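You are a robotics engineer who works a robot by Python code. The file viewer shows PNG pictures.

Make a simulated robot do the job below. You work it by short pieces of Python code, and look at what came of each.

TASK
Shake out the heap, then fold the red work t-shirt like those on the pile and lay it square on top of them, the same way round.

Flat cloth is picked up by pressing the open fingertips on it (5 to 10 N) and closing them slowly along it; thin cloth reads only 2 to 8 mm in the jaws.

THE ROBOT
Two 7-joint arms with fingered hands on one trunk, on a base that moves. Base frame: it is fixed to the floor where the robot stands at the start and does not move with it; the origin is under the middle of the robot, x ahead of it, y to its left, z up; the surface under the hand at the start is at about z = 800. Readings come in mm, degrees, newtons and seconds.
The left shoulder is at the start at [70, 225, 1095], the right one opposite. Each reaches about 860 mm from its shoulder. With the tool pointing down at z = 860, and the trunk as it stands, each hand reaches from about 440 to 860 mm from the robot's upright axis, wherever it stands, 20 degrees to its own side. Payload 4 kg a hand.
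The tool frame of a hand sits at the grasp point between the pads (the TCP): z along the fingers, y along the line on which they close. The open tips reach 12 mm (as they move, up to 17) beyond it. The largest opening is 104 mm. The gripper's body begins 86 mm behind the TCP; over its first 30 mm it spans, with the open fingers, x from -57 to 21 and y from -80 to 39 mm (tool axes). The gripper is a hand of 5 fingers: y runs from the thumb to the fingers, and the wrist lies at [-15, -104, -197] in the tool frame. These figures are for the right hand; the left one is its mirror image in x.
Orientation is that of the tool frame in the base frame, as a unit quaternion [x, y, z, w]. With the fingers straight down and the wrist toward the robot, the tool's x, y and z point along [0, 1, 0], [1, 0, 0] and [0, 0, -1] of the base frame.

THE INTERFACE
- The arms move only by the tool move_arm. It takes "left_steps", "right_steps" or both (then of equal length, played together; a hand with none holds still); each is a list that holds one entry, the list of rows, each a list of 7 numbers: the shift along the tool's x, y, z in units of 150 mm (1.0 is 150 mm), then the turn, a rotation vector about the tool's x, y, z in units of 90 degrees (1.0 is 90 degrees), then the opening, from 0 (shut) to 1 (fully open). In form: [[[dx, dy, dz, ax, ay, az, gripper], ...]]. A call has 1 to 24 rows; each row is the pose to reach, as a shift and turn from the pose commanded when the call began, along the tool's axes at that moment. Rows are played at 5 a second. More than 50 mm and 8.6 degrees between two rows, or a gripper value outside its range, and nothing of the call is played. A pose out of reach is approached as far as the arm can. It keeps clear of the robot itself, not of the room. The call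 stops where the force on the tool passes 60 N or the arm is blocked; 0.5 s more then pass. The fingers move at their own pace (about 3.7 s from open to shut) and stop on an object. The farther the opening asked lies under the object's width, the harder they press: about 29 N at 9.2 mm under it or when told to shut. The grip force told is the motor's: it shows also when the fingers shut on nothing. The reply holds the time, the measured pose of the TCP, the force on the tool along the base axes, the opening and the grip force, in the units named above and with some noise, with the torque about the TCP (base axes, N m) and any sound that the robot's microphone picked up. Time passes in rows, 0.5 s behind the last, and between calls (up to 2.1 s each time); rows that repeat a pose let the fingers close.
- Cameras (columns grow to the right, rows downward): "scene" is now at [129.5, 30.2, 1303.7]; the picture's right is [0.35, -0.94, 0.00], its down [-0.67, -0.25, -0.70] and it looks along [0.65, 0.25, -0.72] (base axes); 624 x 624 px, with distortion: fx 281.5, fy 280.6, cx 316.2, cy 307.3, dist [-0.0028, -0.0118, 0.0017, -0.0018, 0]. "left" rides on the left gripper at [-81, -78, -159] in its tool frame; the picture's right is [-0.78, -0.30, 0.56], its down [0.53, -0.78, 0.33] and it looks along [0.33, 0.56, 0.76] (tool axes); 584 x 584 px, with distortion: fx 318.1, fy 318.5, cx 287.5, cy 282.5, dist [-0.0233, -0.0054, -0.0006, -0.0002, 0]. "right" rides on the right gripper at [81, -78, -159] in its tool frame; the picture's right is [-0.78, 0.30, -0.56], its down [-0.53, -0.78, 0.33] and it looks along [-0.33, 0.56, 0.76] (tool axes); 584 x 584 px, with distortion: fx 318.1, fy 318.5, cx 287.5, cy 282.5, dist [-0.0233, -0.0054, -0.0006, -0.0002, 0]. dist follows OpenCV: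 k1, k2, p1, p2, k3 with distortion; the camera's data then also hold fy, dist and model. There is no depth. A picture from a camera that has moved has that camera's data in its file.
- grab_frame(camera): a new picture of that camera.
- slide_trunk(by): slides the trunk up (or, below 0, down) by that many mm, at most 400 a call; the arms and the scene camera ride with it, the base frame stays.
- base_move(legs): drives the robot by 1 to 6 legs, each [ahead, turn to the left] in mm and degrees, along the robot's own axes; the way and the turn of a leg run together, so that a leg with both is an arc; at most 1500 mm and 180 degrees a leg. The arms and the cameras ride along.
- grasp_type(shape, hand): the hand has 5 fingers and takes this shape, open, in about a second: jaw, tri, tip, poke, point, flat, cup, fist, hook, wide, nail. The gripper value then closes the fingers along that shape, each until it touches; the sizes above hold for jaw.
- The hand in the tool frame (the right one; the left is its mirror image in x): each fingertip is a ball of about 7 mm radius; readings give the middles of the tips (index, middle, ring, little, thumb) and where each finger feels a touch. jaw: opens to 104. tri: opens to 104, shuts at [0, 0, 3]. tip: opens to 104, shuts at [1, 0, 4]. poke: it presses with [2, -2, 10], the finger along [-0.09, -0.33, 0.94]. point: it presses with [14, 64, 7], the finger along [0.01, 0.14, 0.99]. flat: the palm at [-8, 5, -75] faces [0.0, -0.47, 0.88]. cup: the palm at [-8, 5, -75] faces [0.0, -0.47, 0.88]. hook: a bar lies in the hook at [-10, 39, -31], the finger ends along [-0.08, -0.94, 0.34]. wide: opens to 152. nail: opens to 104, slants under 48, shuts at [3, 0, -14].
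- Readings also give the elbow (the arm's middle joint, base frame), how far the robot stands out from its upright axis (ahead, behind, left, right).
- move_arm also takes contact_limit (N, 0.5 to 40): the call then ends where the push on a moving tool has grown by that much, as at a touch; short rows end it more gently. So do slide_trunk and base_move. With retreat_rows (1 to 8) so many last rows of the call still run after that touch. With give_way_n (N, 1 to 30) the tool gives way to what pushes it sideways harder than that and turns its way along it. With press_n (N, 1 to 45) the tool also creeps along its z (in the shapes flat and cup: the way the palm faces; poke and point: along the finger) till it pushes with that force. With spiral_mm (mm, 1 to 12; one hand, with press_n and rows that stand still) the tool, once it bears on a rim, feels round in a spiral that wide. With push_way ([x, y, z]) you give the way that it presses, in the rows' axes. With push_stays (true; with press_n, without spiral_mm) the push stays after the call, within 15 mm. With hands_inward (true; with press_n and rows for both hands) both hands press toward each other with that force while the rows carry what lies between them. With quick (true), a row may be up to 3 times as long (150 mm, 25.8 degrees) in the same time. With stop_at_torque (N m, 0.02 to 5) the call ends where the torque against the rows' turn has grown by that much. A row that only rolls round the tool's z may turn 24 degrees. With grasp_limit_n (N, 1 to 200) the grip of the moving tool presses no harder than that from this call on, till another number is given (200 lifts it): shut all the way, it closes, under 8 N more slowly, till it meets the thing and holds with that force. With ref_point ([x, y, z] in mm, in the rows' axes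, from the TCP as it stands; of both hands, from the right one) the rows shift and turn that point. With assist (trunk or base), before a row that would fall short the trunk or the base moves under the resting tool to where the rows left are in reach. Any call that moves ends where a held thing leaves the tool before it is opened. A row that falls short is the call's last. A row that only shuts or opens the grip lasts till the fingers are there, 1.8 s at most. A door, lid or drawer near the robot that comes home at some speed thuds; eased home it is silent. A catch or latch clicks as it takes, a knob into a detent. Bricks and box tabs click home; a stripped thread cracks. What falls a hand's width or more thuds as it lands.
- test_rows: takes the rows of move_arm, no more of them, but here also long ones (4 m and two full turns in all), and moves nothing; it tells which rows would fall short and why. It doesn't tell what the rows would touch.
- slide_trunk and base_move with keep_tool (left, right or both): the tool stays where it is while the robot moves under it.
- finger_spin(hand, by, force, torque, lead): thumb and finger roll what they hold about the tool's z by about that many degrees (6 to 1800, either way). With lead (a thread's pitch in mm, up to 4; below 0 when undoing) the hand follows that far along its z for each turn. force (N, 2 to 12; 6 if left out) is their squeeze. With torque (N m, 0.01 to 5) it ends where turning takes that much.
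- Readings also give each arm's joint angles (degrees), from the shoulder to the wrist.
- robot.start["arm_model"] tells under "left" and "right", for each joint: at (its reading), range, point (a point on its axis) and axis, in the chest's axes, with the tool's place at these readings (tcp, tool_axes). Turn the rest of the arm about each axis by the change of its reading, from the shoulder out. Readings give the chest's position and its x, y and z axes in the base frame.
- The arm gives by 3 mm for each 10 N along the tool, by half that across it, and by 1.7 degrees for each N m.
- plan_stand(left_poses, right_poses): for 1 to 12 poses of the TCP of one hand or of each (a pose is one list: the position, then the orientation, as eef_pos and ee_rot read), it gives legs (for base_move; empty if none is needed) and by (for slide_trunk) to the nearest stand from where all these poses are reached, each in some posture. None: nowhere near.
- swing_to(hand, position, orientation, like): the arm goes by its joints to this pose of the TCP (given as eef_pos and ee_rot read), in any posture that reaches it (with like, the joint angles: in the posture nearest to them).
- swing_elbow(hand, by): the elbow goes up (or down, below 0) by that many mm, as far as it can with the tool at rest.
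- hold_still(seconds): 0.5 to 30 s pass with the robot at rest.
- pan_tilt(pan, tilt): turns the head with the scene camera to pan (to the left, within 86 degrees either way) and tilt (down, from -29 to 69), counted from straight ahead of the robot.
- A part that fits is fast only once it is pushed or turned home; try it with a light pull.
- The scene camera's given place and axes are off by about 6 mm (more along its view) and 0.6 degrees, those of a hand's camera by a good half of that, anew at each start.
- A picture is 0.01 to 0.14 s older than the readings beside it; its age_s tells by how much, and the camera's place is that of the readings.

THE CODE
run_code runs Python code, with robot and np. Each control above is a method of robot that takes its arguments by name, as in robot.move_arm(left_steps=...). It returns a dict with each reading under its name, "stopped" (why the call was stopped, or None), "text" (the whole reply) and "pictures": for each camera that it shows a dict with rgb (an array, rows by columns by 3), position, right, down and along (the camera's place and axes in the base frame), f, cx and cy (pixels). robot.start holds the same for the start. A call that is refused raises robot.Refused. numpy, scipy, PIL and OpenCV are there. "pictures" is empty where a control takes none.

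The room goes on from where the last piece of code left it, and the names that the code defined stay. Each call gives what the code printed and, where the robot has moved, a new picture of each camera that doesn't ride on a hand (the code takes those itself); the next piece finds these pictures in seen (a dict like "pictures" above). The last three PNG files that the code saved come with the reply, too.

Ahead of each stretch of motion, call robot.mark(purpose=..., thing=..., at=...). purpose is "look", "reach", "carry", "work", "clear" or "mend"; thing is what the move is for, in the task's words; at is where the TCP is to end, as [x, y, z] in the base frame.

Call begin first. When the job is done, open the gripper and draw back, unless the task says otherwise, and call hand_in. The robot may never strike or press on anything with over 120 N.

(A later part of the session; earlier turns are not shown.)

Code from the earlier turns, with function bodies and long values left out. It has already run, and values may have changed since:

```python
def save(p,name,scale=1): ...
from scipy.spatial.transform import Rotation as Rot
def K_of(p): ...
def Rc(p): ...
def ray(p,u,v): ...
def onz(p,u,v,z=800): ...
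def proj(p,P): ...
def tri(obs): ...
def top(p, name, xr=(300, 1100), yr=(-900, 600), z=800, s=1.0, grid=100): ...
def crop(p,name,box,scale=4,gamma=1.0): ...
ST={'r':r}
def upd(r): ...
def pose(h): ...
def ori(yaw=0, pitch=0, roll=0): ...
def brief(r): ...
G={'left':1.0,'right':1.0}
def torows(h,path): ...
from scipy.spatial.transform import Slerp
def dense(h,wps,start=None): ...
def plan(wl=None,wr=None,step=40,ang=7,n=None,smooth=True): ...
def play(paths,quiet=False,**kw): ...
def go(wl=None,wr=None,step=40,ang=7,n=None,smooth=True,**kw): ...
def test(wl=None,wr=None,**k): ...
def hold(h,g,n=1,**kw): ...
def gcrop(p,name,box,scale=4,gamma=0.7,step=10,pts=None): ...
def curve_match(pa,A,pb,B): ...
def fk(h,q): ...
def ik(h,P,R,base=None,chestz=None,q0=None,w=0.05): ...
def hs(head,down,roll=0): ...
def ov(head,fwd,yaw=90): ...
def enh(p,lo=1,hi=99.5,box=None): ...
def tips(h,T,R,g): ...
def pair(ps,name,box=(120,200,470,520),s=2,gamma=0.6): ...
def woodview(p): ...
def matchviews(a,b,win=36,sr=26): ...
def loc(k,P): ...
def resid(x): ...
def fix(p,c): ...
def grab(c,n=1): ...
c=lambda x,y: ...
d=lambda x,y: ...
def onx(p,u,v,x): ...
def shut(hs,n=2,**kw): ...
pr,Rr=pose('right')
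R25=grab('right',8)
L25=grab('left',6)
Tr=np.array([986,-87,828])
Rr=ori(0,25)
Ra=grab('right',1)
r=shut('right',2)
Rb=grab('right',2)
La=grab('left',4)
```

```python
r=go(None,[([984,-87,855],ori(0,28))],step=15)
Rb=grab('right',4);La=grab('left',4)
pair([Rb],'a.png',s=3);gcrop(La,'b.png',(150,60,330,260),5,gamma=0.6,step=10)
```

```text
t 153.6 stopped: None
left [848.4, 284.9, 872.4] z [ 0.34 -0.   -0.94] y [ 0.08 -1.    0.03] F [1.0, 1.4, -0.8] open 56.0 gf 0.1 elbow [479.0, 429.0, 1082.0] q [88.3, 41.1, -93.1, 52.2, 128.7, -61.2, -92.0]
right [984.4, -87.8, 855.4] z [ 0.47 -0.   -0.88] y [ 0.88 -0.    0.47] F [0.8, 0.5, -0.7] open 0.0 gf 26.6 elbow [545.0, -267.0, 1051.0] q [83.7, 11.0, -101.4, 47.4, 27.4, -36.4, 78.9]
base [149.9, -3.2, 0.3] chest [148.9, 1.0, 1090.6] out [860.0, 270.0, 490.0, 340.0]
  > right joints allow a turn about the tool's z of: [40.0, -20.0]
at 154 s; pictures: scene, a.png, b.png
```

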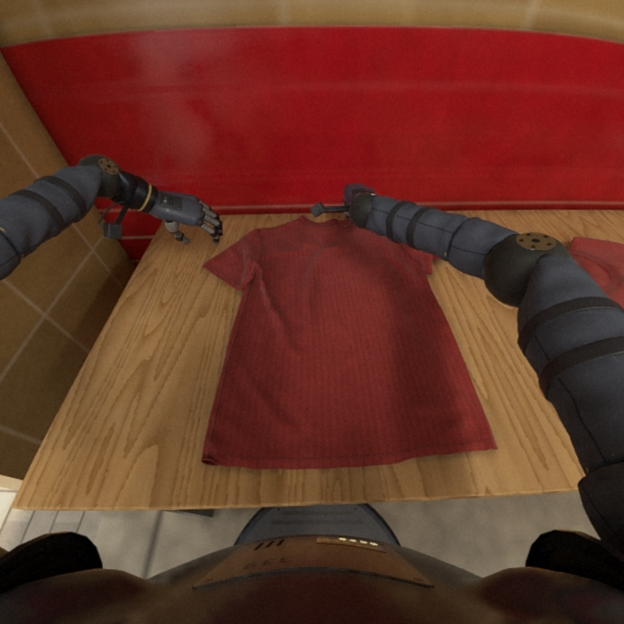

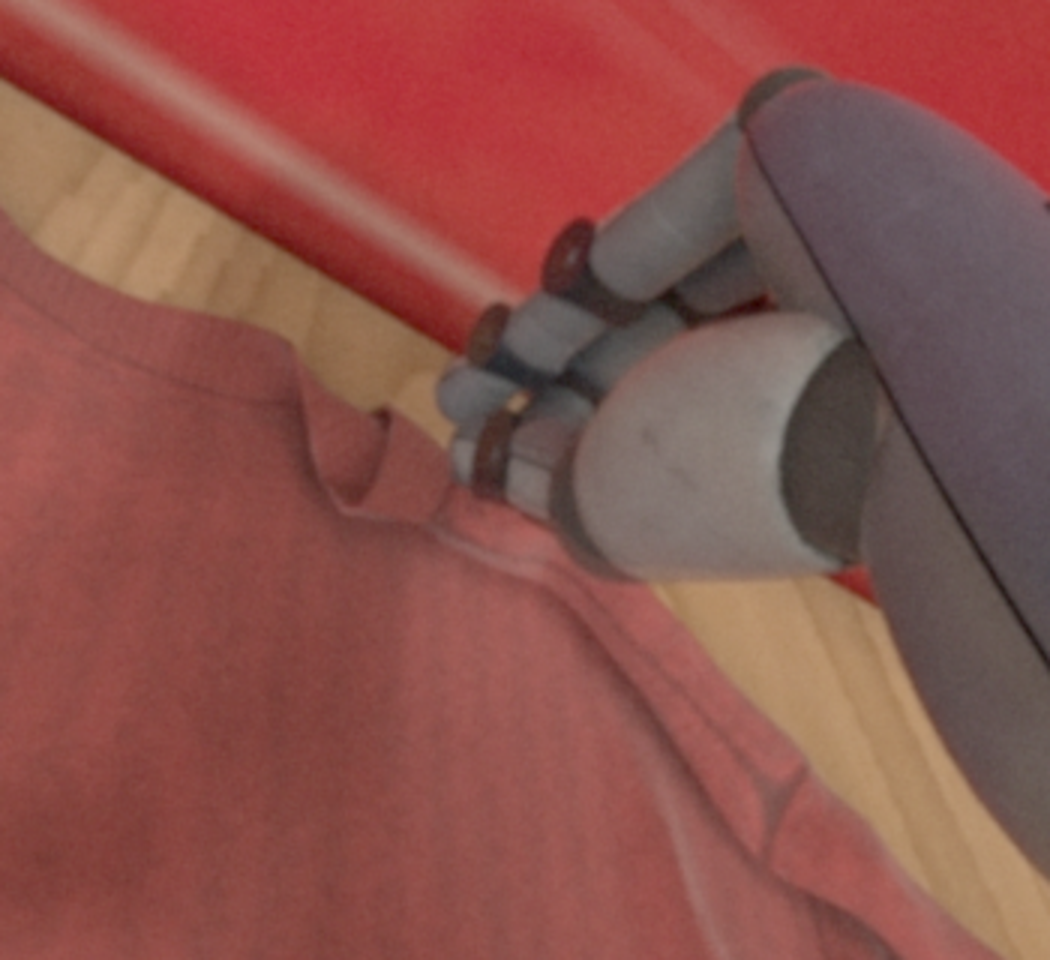

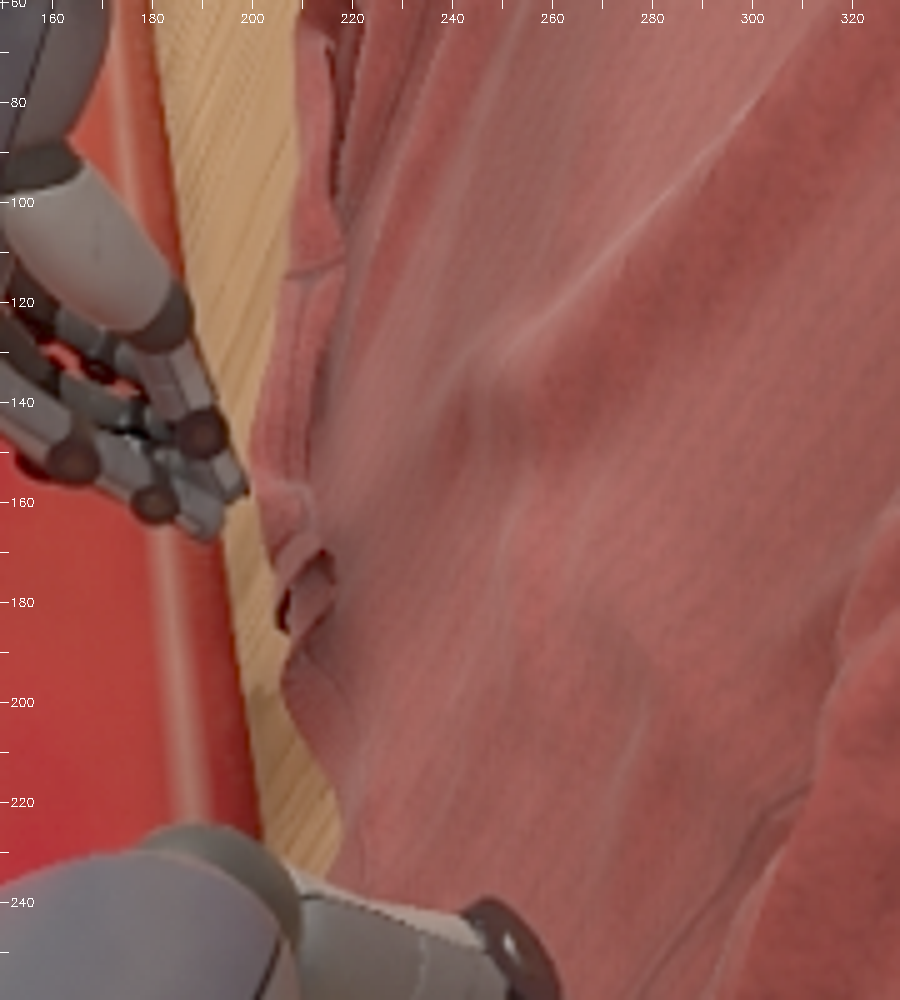

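```python
print('corner',tri([(Rb,120+345/3,200+512/3),(La,216,170)]))
print('collar/seam',tri([(Rb,120+435/3,200+530/3),(La,211,157)]))
print('loop',tri([(Rb,120+388/3,200+408/3),(La,206,186)]))
print('tip',tri([(Rb,120+765/3,200+855/3),(La,218,112)]))
print('back rib',tri([(Rb,120+297/3,200+402/3),(La,209.5,191)]))
print(ST['r']['right_fingertips'])
```

```text
corner (array([984.33621723, -77.29351772, 815.9193466 ]), [array([-0.1,  0.3]), array([-0.1,  0.1])])
collar/seam (array([976.98836581, -92.18761006, 827.82769882]), [array([-1. ,  3.5]), array([-1.3,  0.6])])
loop (array([1024.00132821,  -84.65914625,  814.70418822]), [array([-0.1,  0.2]), array([-0.1,  0. ])])
tip (array([ 955.49587936, -205.59379033,  810.30480388]), [array([-0. , -0.2]), array([ 0. , -0.1])])
back rib (array([1012.68216105,  -61.27123751,  814.01015938]), [array([ 0.9, -2.4]), array([ 1. , -0.4])])
[[7.3, 4.3, 5.3], [-10.2, 3.8, 4.2], [-28.4, 1.0, -0.4], [-42.7, 3.1, -13.4], [-0.8, -1.8, 3.1]]
at 154 s; pictures: none, as the robot has not moved
```

```python
wr=[([962,-90,838],ori(0,32)),([966,-90,819],ori(0,35)),([1000,-90,818],ori(0,39)),([1032,-90,822],ori(0,43)),([1042,-90,850],ori(0,46))]
test(None,wr,step=12)
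robot.mark(purpose='mend',thing="the t-shirt's turned-over shoulder",at=[1042,-90,850])
r=go(None,wr,step=12)
Rb=grab('right',4);La=grab('left',4)
pair([Rb],'a.png',s=3,box=(60,200,420,520));gcrop(La,'b.png',(150,60,330,260),5,gamma=0.6,step=10)
```

```text
12 rows; right hand would fall short: row 10, 11, 12 (row 10: joint 4 at its end (1 is at the shoulder); short by 6.0 mm and 1.0 degrees; the last pose is in reach with the trunk moved by -50.0 mm; with assist the robot looks for a place from which the rows are in reach)
right fingertips at the last pose, as now bent (base frame): [[1048.0, -82.0, 850.0], [1046.0, -101.0, 849.0], [1044.0, -117.0, 852.0], [1037.0, -131.0, 862.0], [1040.0, -90.0, 845.0]]
t 157.1 stopped: None
left [848.2, 285.1, 872.5] z [ 0.34 -0.   -0.94] y [ 0.08 -1.    0.03] F [1.3, 1.0, -0.6] open 56.0 gf 0.0 elbow [479.0, 429.0, 1082.0] q [88.2, 41.1, -93.1, 52.2, 128.6, -61.2, -92.0]
right [1029.0, -89.5, 822.5] z [ 0.67  0.01 -0.74] y [ 0.74 -0.    0.67] F [0.8, 0.0, 0.9] open 0.0 gf 29.0 elbow [526.0, -153.0, 990.0] q [72.6, -8.8, -104.0, 3.4, -18.7, -14.1, 122.4]
base [149.9, -3.2, 0.3] chest [148.7, 1.1, 1091.0] out [900.0, 270.0, 490.0, 310.0]
  > right hand out of reach, approached as far as the arm can: row 10 (row 10: joint 4 at its end (1 is at the shoulder); short by 6.0 mm and 1.0 degrees)
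  > right joints allow a turn about the tool's z of: [0.0, -20.0]
at 158 s; pictures: scene, a.png, b.png
```

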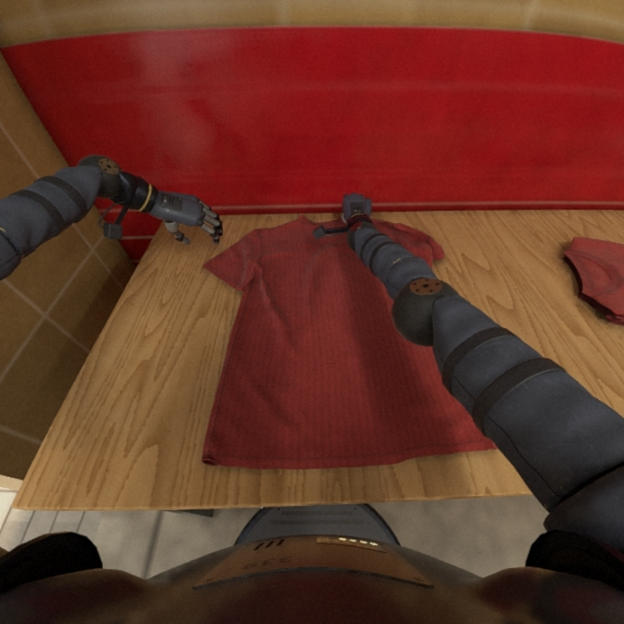

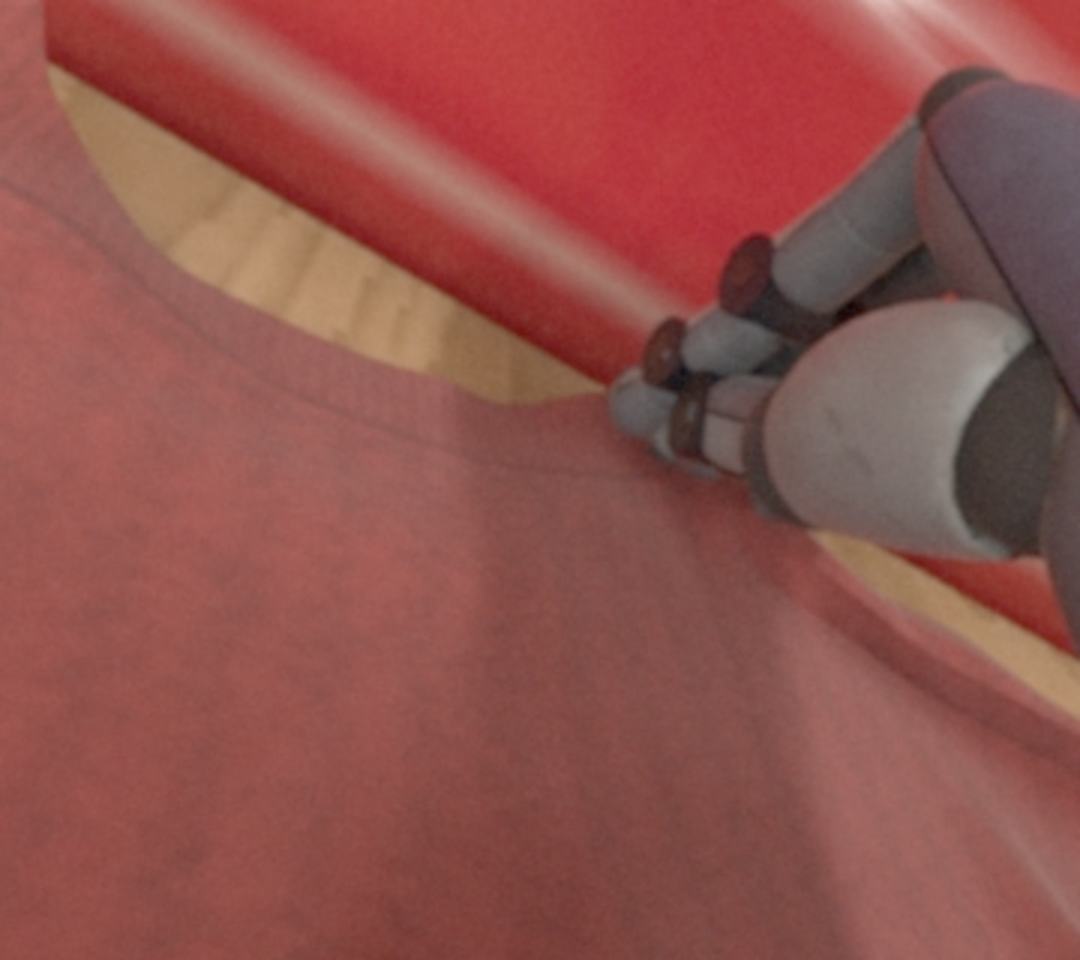

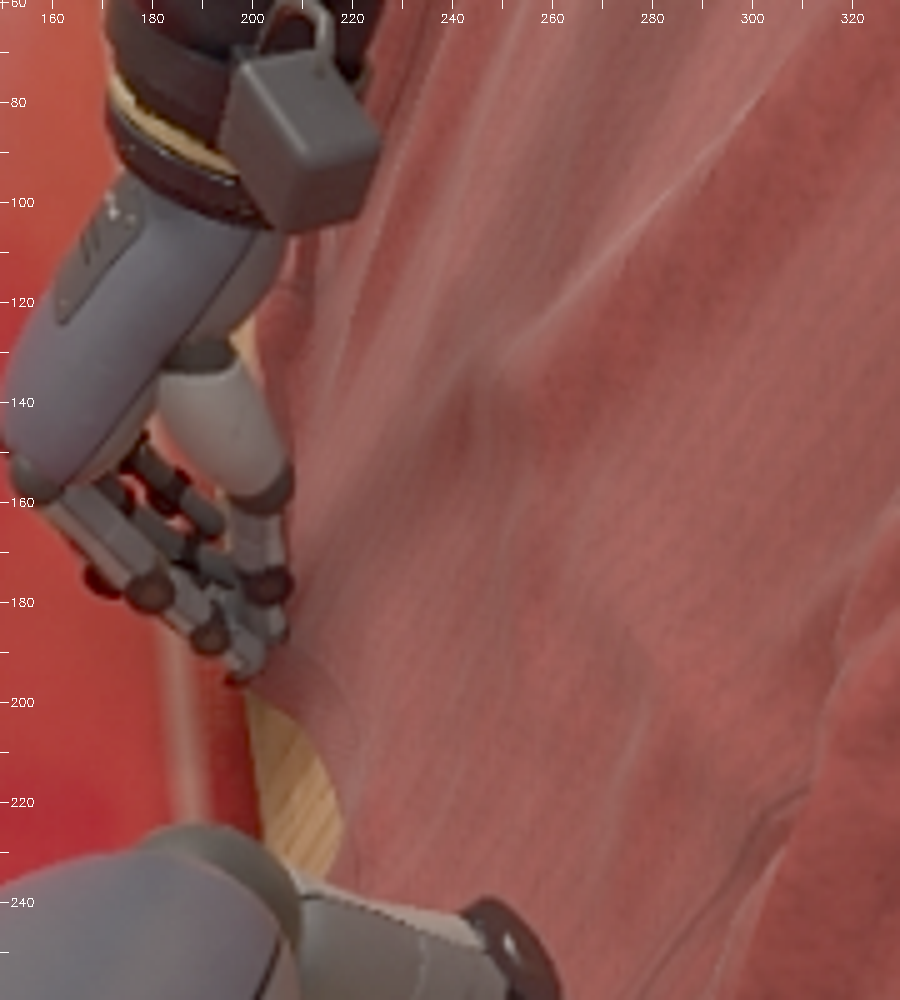

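```python
robot.mark(purpose='clear',thing='the t-shirt',at=[760,-170,930])
wr=[([1008,-92,868],ori(0,42),0.2),([900,-120,925],ori(10,25),0.4),([760,-170,935],ori(35,10),0.55)]
test(None,wr)
r=go(None,wr)
S26=grab('scene',8);R26=grab('right',5);L26=grab('left',5)
top(S26,'top.png',xr=(280,1100),yr=(-480,460),z=805,s=1.3,grid=50)
top(R26,'a.png',xr=(700,1100),yr=(-400,320),z=808,s=1.7,grid=50)
top(L26,'b.png',xr=(600,1100),yr=(-400,360),z=806,s=1.6,grid=50)
```

```text
9 rows; every row is in reach
right fingertips at the last pose, as now bent (base frame): [[760.0, -160.0, 930.0], [769.0, -176.0, 931.0], [777.0, -190.0, 935.0], [786.0, -201.0, 947.0], [757.0, -172.0, 931.0]]
t 160.7 stopped: None
left [848.2, 284.5, 872.6] z [ 0.34 -0.   -0.94] y [ 0.08 -1.    0.03] F [1.7, 0.2, -1.2] open 56.0 gf 0.0 elbow [479.0, 429.0, 1081.0] q [88.3, 41.1, -93.1, 52.2, 128.6, -61.3, -91.9]
right [758.7, -168.9, 934.0] z [ 0.15  0.09 -0.98] y [0.81 0.57 0.18] F [0.5, 1.3, 1.2] open 56.0 gf 0.2 elbow [431.0, -473.0, 1142.0] q [105.3, 52.3, -106.9, 101.5, 82.7, -38.3, 20.5]
base [149.9, -3.2, 0.3] chest [148.7, 0.7, 1089.8] out [750.0, 270.0, 490.0, 550.0]
  > right joints allow a turn about the tool's z of: [170.0, -160.0]
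at 161 s; pictures: scene, top.png, a.png, b.png
```

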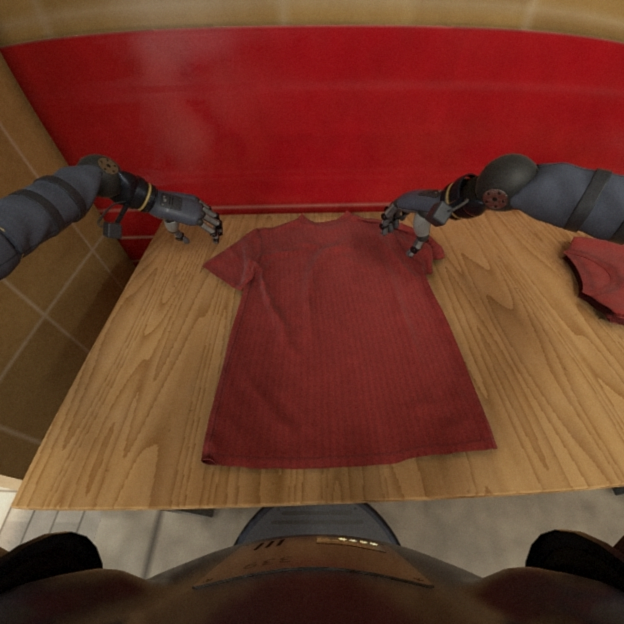

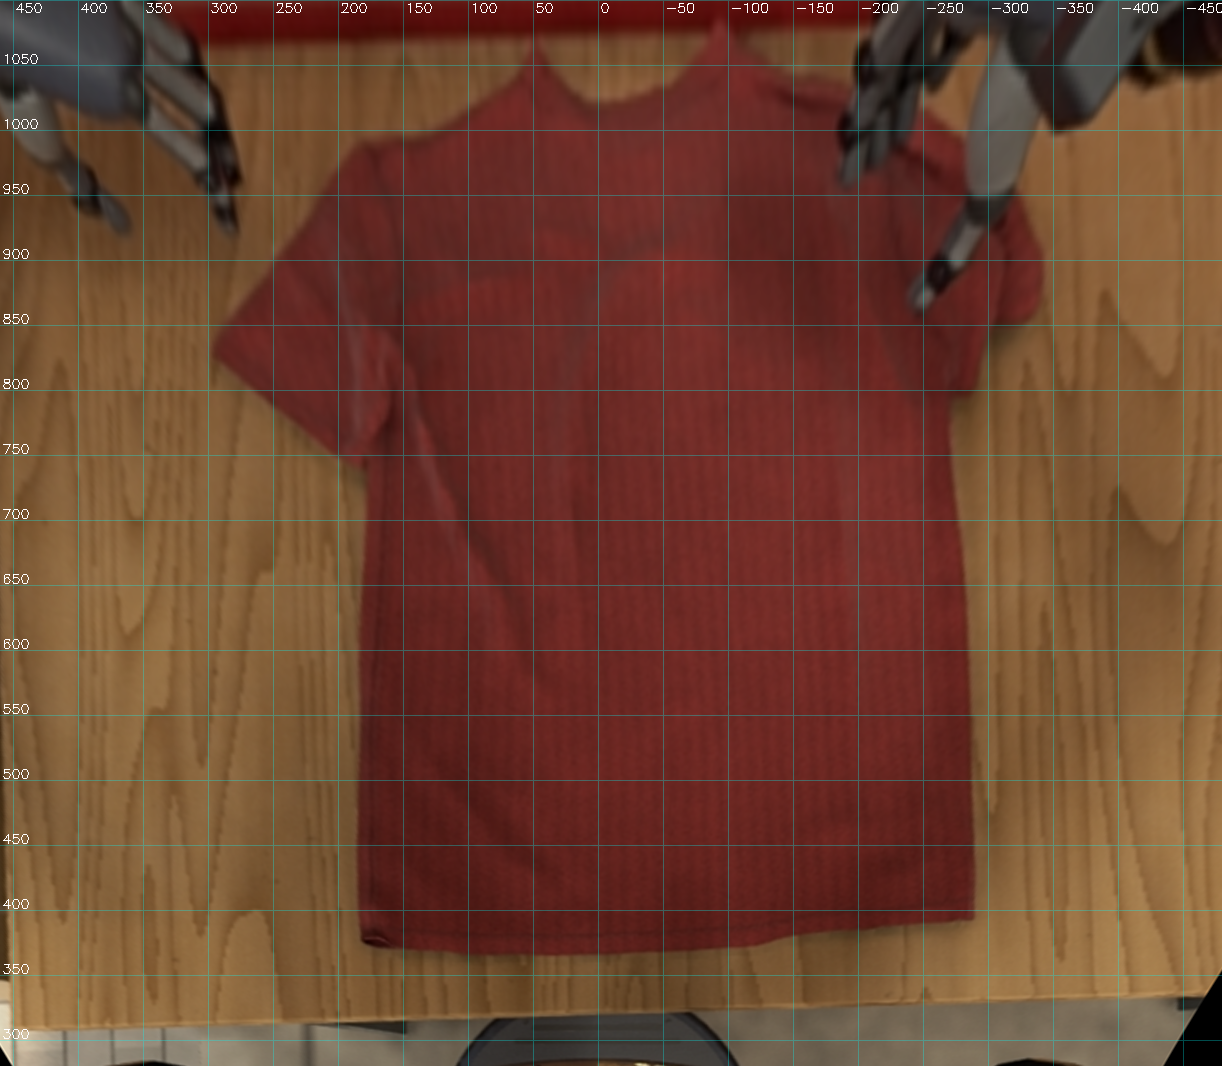

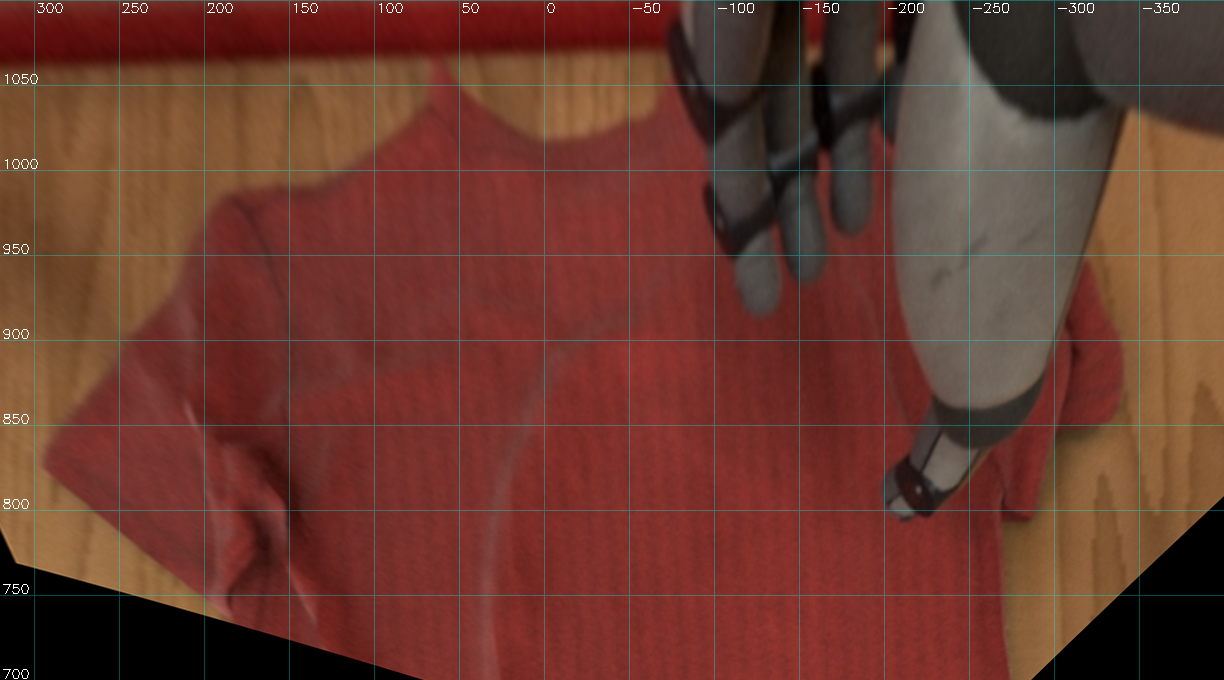

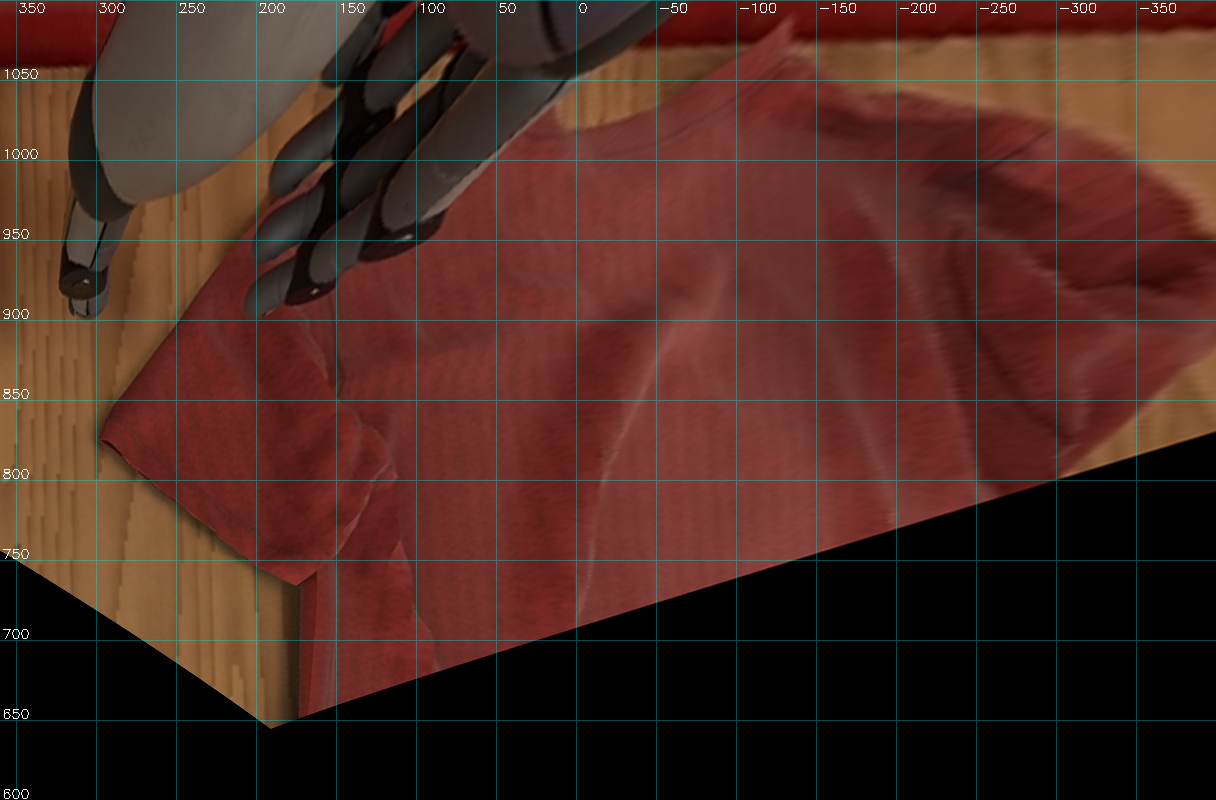

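```python
AX=2.7
RlF=Rot.from_euler('z',AX,degrees=True)*ov(0,8,-90);RrN=ori(90+AX)
Tl=np.array([830,279,817]);Tr=np.array([403,174,817])
wl=[([840,282,868],ov(0,14,-87),0.5),([832,280,860],RlF,0.45),(Tl+[0,0,25],RlF,0.45)]
wr=[([520,40,925],ori(75,3),0.5),([415,165,880],RrN,0.45),(Tr+[0,0,25],RrN,0.45)]
test(wl,wr)
def arc(P0,P1,h,n,z1):
    out=[]
    for a in np.linspace(0,np.pi,n+1)[1:]:
        f=(1-np.cos(a))/2;p=np.array(P0,float)*(1-f)+np.array(P1,float)*f
        p[2]=P0[2]*(1-f)+z1*f+h*np.sin(a);out.append(p)
    return out
A=arc([843,300,830],[860,-65,825],135,8,825);B=arc([404,174,822],[411,27,825],50,8,825)
RlE=Rot.from_euler('z',AX,degrees=True)*ov(0,28,-90)
sl=Slerp([0,1],Rot.concatenate([RlF,RlE]))
test(wl+[(Tl,RlF),([843,300,830],RlF)]+[(p,sl((i+1)/8)) for i,p in enumerate(A)],wr+[(Tr,RrN),([404,174,822],RrN)]+[(p,RrN) for p in B])
```

```text
14 rows; every row is in reach
left fingertips at the last pose, as now bent (base frame): [[826.0, 244.0, 837.0], [843.0, 245.0, 840.0], [859.0, 244.0, 846.0], [871.0, 243.0, 860.0], [829.0, 315.0, 839.0]]
right fingertips at the last pose, as now bent (base frame): [[396.0, 209.0, 839.0], [413.0, 210.0, 839.0], [430.0, 212.0, 843.0], [444.0, 215.0, 855.0], [406.0, 138.0, 840.0]]
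27 rows; every row is in reach
left fingertips at the last pose, as now bent (base frame): [[858.0, -100.0, 819.0], [873.0, -99.0, 827.0], [886.0, -100.0, 838.0], [893.0, -101.0, 855.0], [859.0, -29.0, 822.0]]
right fingertips at the last pose, as now bent (base frame): [[404.0, 62.0, 822.0], [421.0, 63.0, 822.0], [438.0, 65.0, 826.0], [452.0, 68.0, 838.0], [414.0, -9.0, 823.0]]
at 161 s; pictures: scene
```

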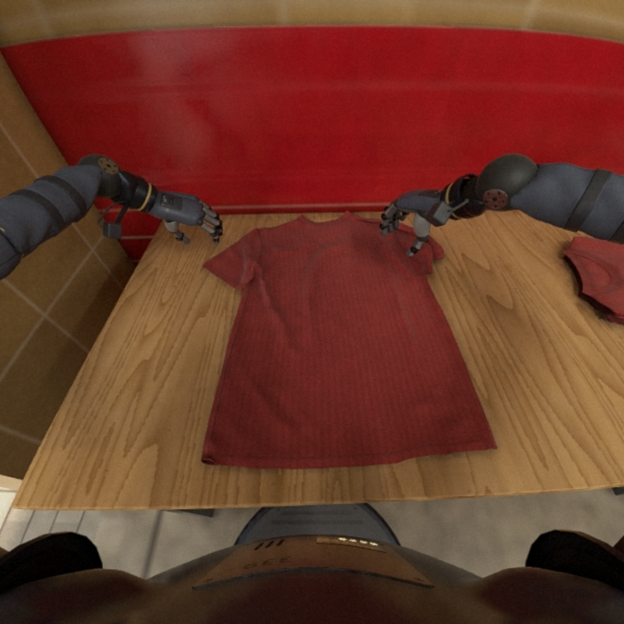

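```python
robot.mark(purpose='reach',thing="the t-shirt's left cuff and hem corner",at=[403,174,812])
r=go(wl+[(Tl,RlF)],wr+[(Tr,RrN)],step=32)
La=grab('left',2);Ra=grab('right',2);pair([La,Ra],'a.png')
```

```text
t 164.9 stopped: None
left [829.9, 279.1, 817.2] z [ 0.14  0.   -0.99] y [ 0.05 -1.    0.  ] F [0.0, -0.4, -2.3] open 47.6 gf 0.0 elbow [504.0, 388.0, 1057.0] q [83.4, 32.5, -92.4, 37.3, 129.2, -72.7, -94.2]
right [403.2, 174.2, 817.9] z [ 0. -0. -1.] y [-0.05  1.   -0.  ] F [-0.1, 0.9, -0.3] open 47.3 gf 0.0 elbow [548.0, -195.0, 1116.0] q [95.4, -1.5, -108.1, 117.7, 61.5, -40.2, 41.1]
base [149.9, -3.2, 0.3] chest [148.3, 0.9, 1090.8] out [730.0, 270.0, 450.0, 310.0]
  > left joints allow a turn about the tool's z of: [10.0, -50.0]
  > right joints allow a turn about the tool's z of: [50.0, -10.0]
at 165 s; pictures: scene, a.png
```

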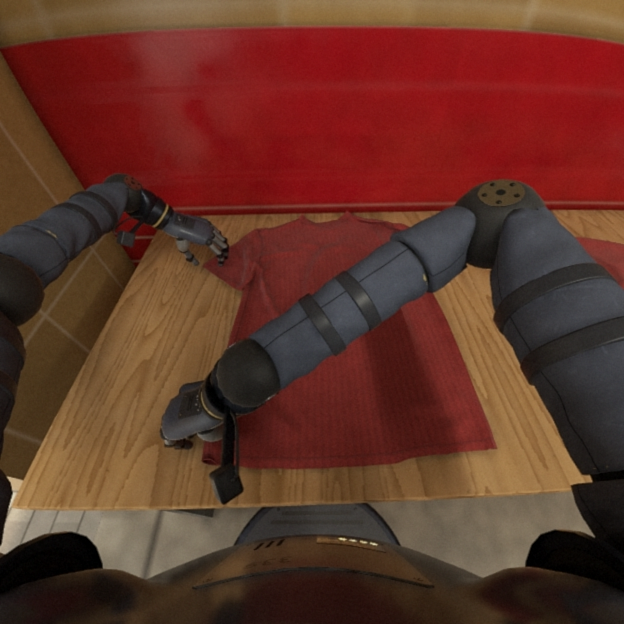

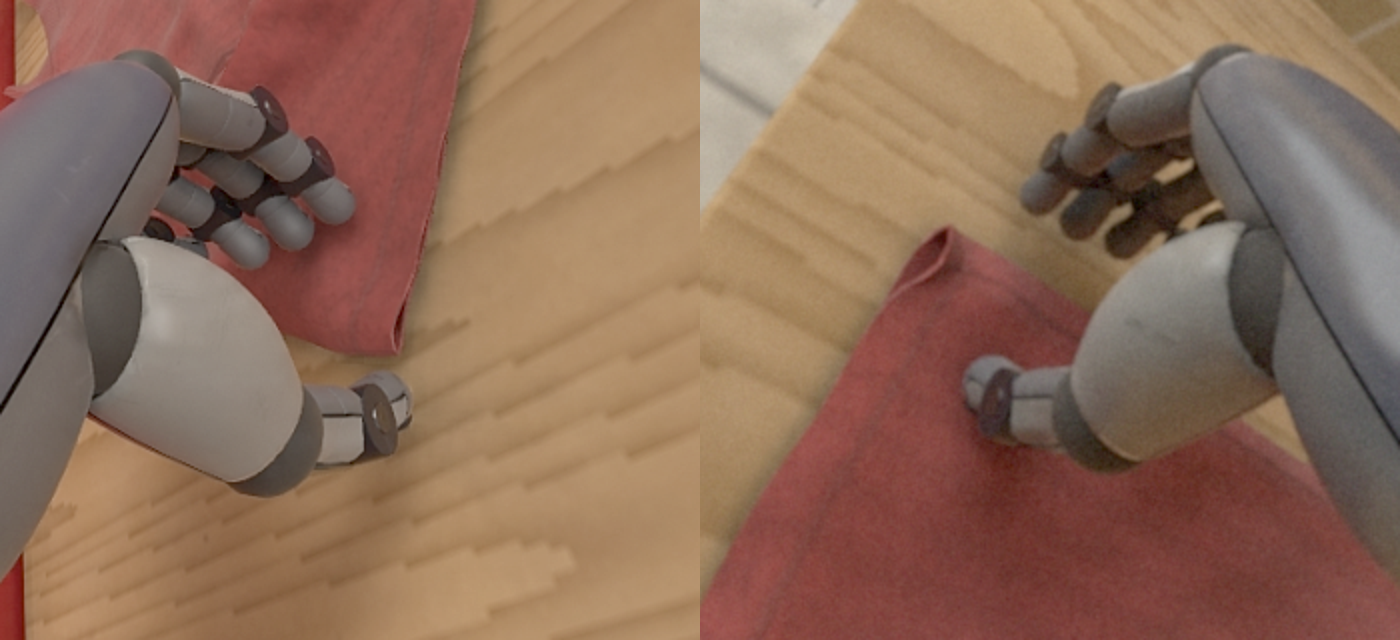

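```python
def presspinch(hs,g0,F=6):
    rows=[[0,0,0,0,0,0,g0]]*4+[[0,0,0,0,0,0,g] for g in (g0*0.66,g0*0.33,0.0,0.0)]
    r=upd(robot.move_arm(**{h+'_steps':[rows] for h in hs},press_n=F))
    for h in hs: G[h]=0.0
    return r
r=presspinch(['left','right'],0.45);brief(r)
La=grab('left',2);Ra=grab('right',2);pair([La,Ra],'a.png')
```

```text
t 169.4 stopped: None
left [831.4, 277.4, 813.4] z [ 0.15 -0.   -0.99] y [ 0.05 -1.    0.01] F [2.7, -0.4, 5.2] open 3.2 gf 29.4 elbow [506.0, 384.0, 1053.0] q [82.7, 31.8, -91.7, 35.9, 129.1, -72.7, -94.9]
right [401.6, 174.6, 811.5] z [-0.01  0.01 -1.  ] y [-0.05  1.    0.01] F [-2.3, -0.1, 8.1] open 2.9 gf 29.2 elbow [548.0, -196.0, 1107.0] q [94.0, -1.3, -108.7, 117.3, 60.3, -39.7, 41.1]
base [149.9, -3.2, 0.3] chest [147.5, 0.3, 1090.9] out [740.0, 270.0, 450.0, 310.0]
  > left_mean force: [-0.02, -0.82, 5.27]
  > right_mean force: [-0.54, -0.5, 5.14]
  > right_touch: [[9.7, 7.7, 11.9], [-7.9, 7.7, 12.4], -, -, -]
  > left joints allow a turn about the tool's z of: [10.0, -50.0]
  > right joints allow a turn about the tool's z of: [50.0, -10.0]
at 170 s; pictures: scene, a.png
```

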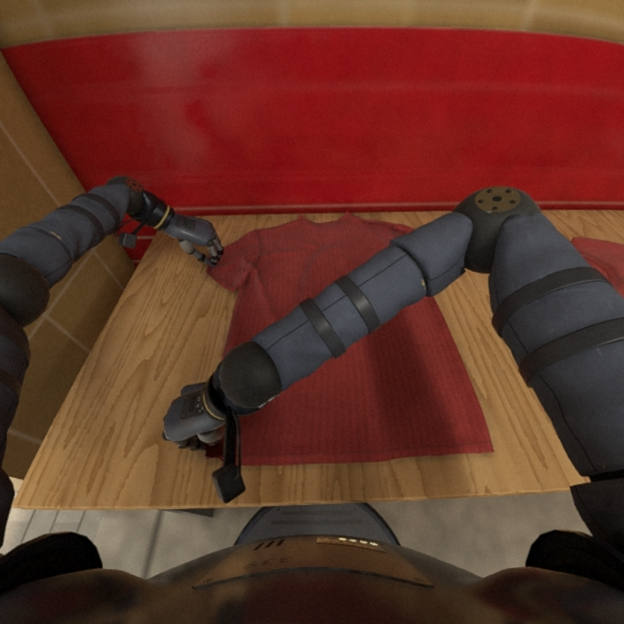

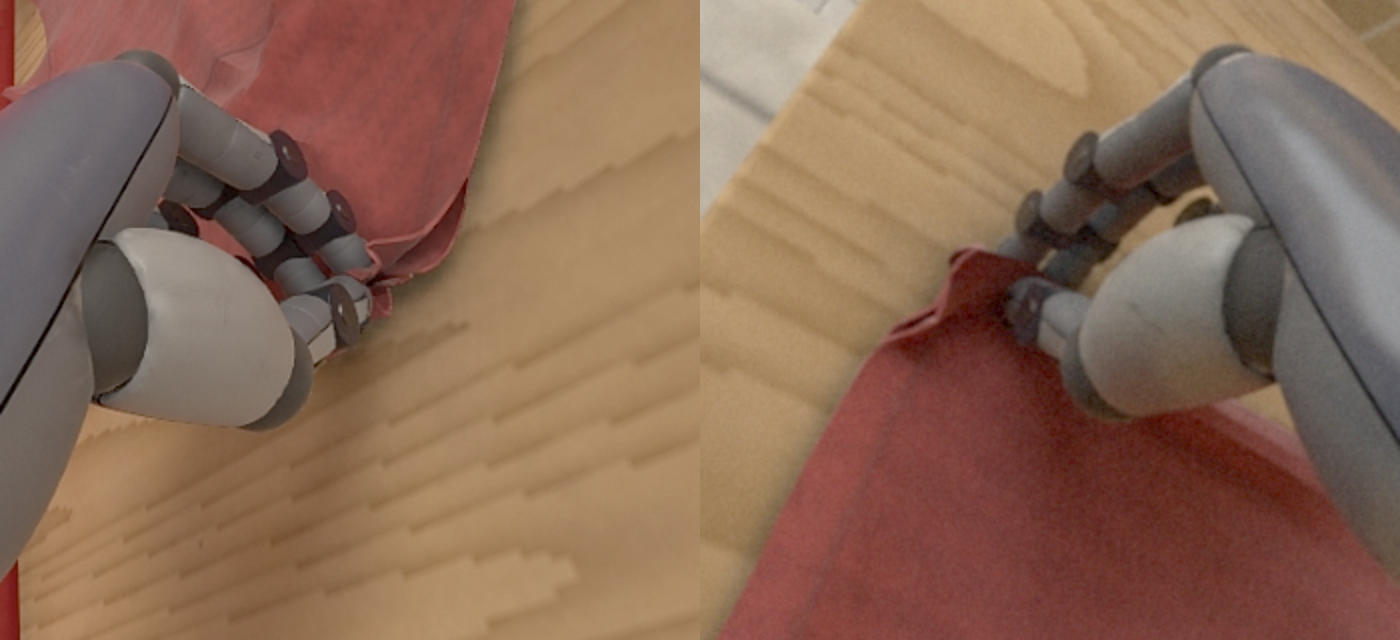

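```python
Sa=grab('scene',3);print('right hem corner',onz(Sa,492,451,804).round())
A=arc([840,292,828],[856,-66,826],135,10,826);B=arc([402,174,820],[408,25,824],58,10,824)
wl=[([840,292,828],RlF)]+[(p,sl((i+1)/10)) for i,p in enumerate(A)]
wr=[([402,174,820],RrN)]+[(p,RrN) for p in B]
t=test(wl,wr,step=28)
robot.mark(purpose='work',thing="fold the t-shirt's left side in",at=[408,25,824])
if t['text'].startswith('every'):
    r=go(wl,wr,step=28)
    La=grab('left',2);Ra=grab('right',2);pair([La,Ra],'a.png',box=(0,0,584,584),s=1.3)
    Sa=grab('scene',4);top(Sa,'top.png',xr=(280,1100),yr=(-400,300),z=808,s=1.3,grid=50)
```

```text
right hem corner [ 388. -281.  804.]
19 rows; every row is in reach
left fingertips at the last pose, as now bent (base frame): [[853.0, -73.0, 812.0], [869.0, -69.0, 821.0], [880.0, -64.0, 829.0], [887.0, -66.0, 848.0], [857.0, -63.0, 819.0]]
right fingertips at the last pose, as now bent (base frame): [[403.0, 32.0, 817.0], [419.0, 35.0, 817.0], [438.0, 27.0, 821.0], [452.0, 30.0, 834.0], [411.0, 19.0, 820.0]]
t 176.5 stopped: None
left [855.7, -65.0, 818.0] z [ 0.47  0.03 -0.88] y [ 0.05 -1.   -0.01] F [1.0, -0.9, -0.8] open 0.0 gf 29.1 elbow [547.0, 239.0, 1065.0] q [86.2, 5.4, -102.4, 51.7, 106.8, -34.0, -58.1]
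right [409.8, 24.4, 821.7] z [ 0.01 -0.   -1.  ] y [-0.05  1.   -0.  ] F [0.4, 0.5, 2.9] open 0.6 gf 29.5 elbow [520.0, -359.0, 1118.0] q [96.8, 27.4, -113.5, 138.6, 59.5, -38.4, 30.6]
base [149.9, -3.2, 0.3] chest [148.7, 0.7, 1090.7] out [750.0, 270.0, 310.0, 430.0]
  > left joints allow a turn about the tool's z of: [30.0, -10.0]
  > right joints allow a turn about the tool's z of: [20.0, -10.0]
at 177 s; pictures: scene, a.png, top.png
```

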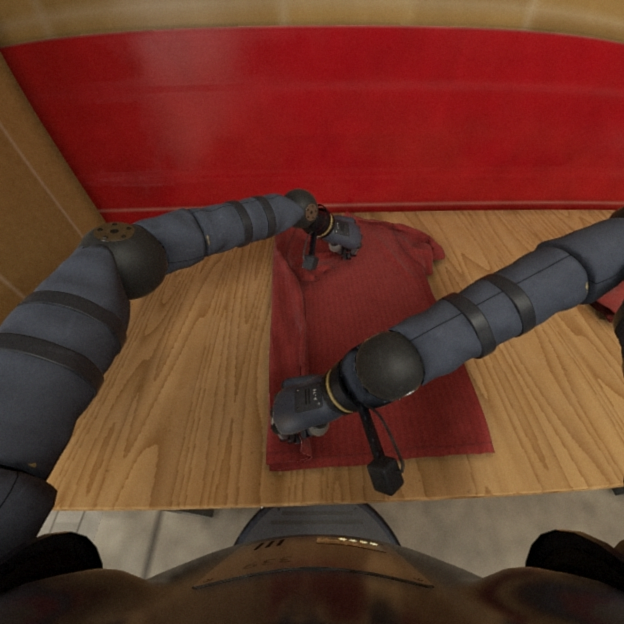

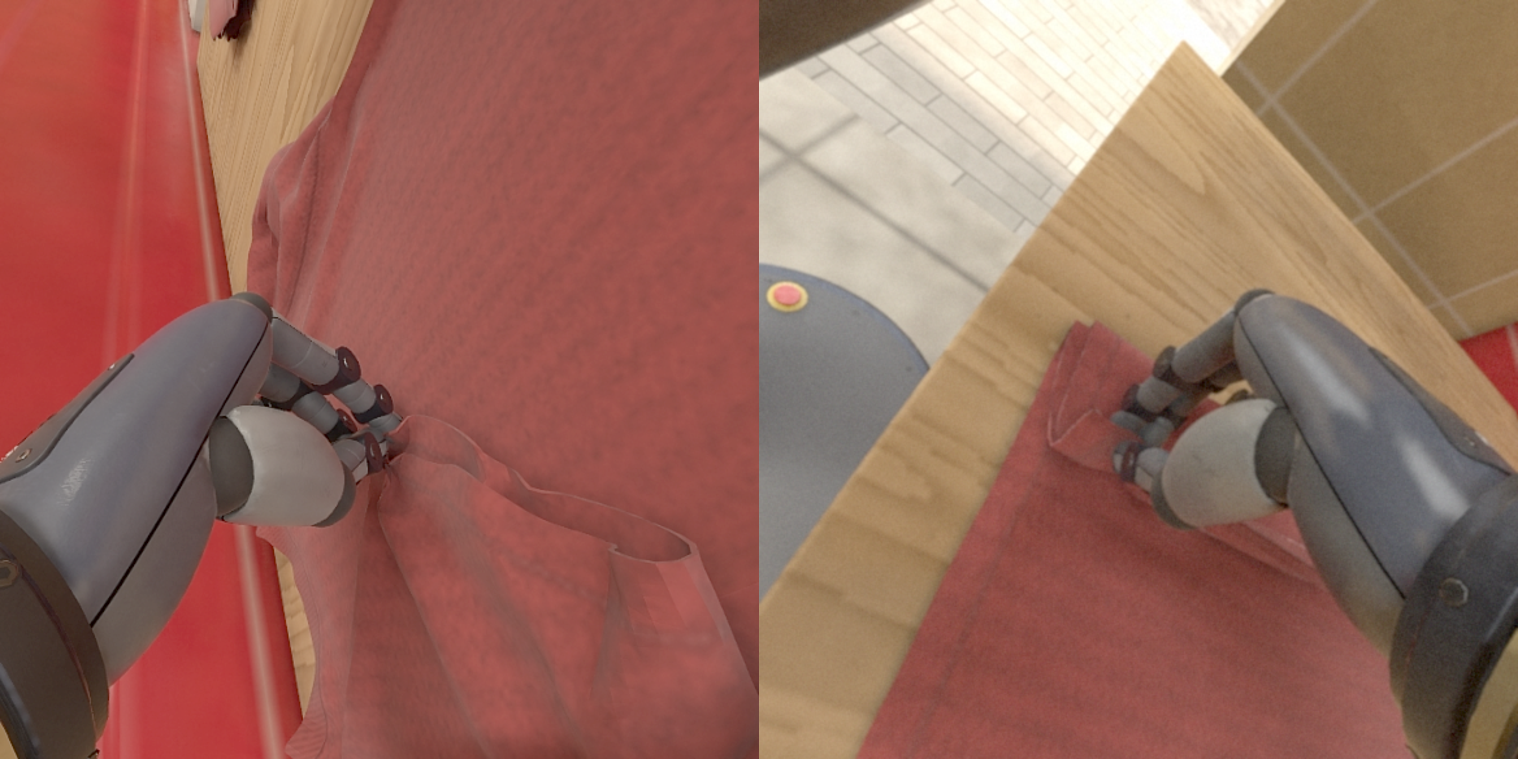

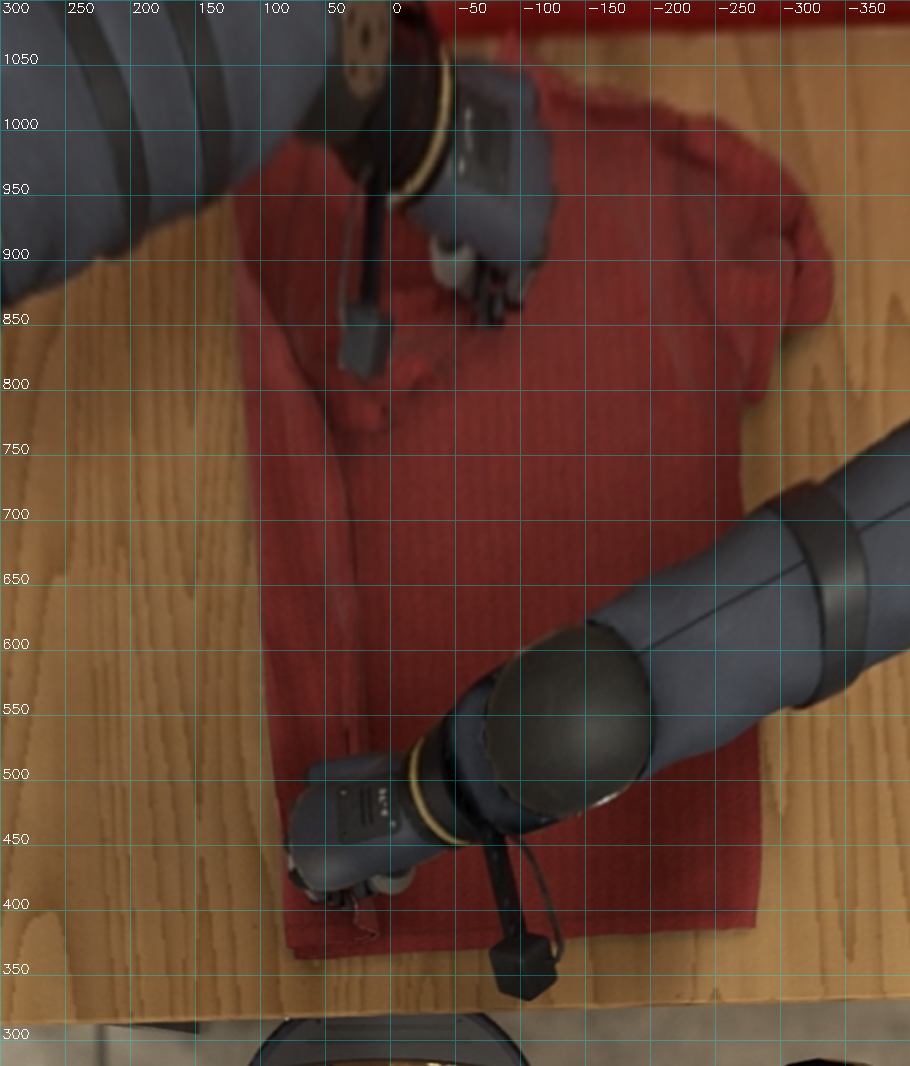

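```python
r=go([([857,-76,826],RlE)],[([408,40,826],RrN)],step=10,quiet=True)
robot.mark(purpose='clear',thing='the t-shirt',at=[430,20,900])
pl,Rl=pose('left');pr,Rr=pose('right')
r=play({'left':[(pl+[0,0,2],Rl,0.3)],'right':[(pr+[0,-3,2],Rr,0.3)]},quiet=True)
wl=[(pl+[-3,-5,45],Rl,0.4),([760,60,950],ori(-75,8),0.45),([640,170,960],ori(-70,0),0.45)]
wr=[(pr+[0,-8,45],Rr,0.4),([520,-150,930],ori(90,0),0.45),([680,-330,950],ov(0,5),0.45)]
t=test(wl,wr)
if t['text'].startswith('every'):
    r=go(wl,wr)
    S27=grab('scene',6);top(S27,'top.png',xr=(280,1100),yr=(-400,300),z=808,s=1.3,grid=50)
    R27=grab('right',6);L27=grab('left',4);pair([L27,R27],'a.png',box=(0,0,584,584),s=1.3)
```

```text
13 rows; every row is in reach
left fingertips at the last pose, as now bent (base frame): [[641.0, 149.0, 955.0], [656.0, 159.0, 955.0], [673.0, 161.0, 959.0], [688.0, 166.0, 971.0], [633.0, 190.0, 956.0]]
right fingertips at the last pose, as now bent (base frame): [[674.0, -308.0, 946.0], [691.0, -308.0, 948.0], [708.0, -310.0, 952.0], [722.0, -306.0, 966.0], [680.0, -349.0, 948.0]]
t 181.5 stopped: None
left [639.7, 171.2, 958.8] z [ 0.   -0.01 -1.  ] y [ 0.34 -0.94  0.01] F [0.7, -0.6, -0.5] open 46.1 gf 0.0 elbow [399.0, 497.0, 1147.0] q [108.7, 58.2, -101.8, 108.2, 115.7, -56.2, -25.5]
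right [680.0, -329.1, 950.5] z [ 0.09  0.01 -1.  ] y [-0.    1.    0.01] F [-0.6, 2.1, 0.4] open 45.2 gf 0.1 elbow [377.1, -512.0, 1130.0] q [105.9, 64.0, -102.3, 82.5, 131.2, -77.7, -76.7]
base [149.9, -3.2, 0.3] chest [148.6, 0.8, 1089.6] out [580.0, 270.0, 570.0, 580.0]
  > left joints allow a turn about the tool's z of: [150.0, -200.0]
  > right joints allow a turn about the tool's z of: [220.0, -110.0]
at 182 s; pictures: scene, top.png, a.png
```

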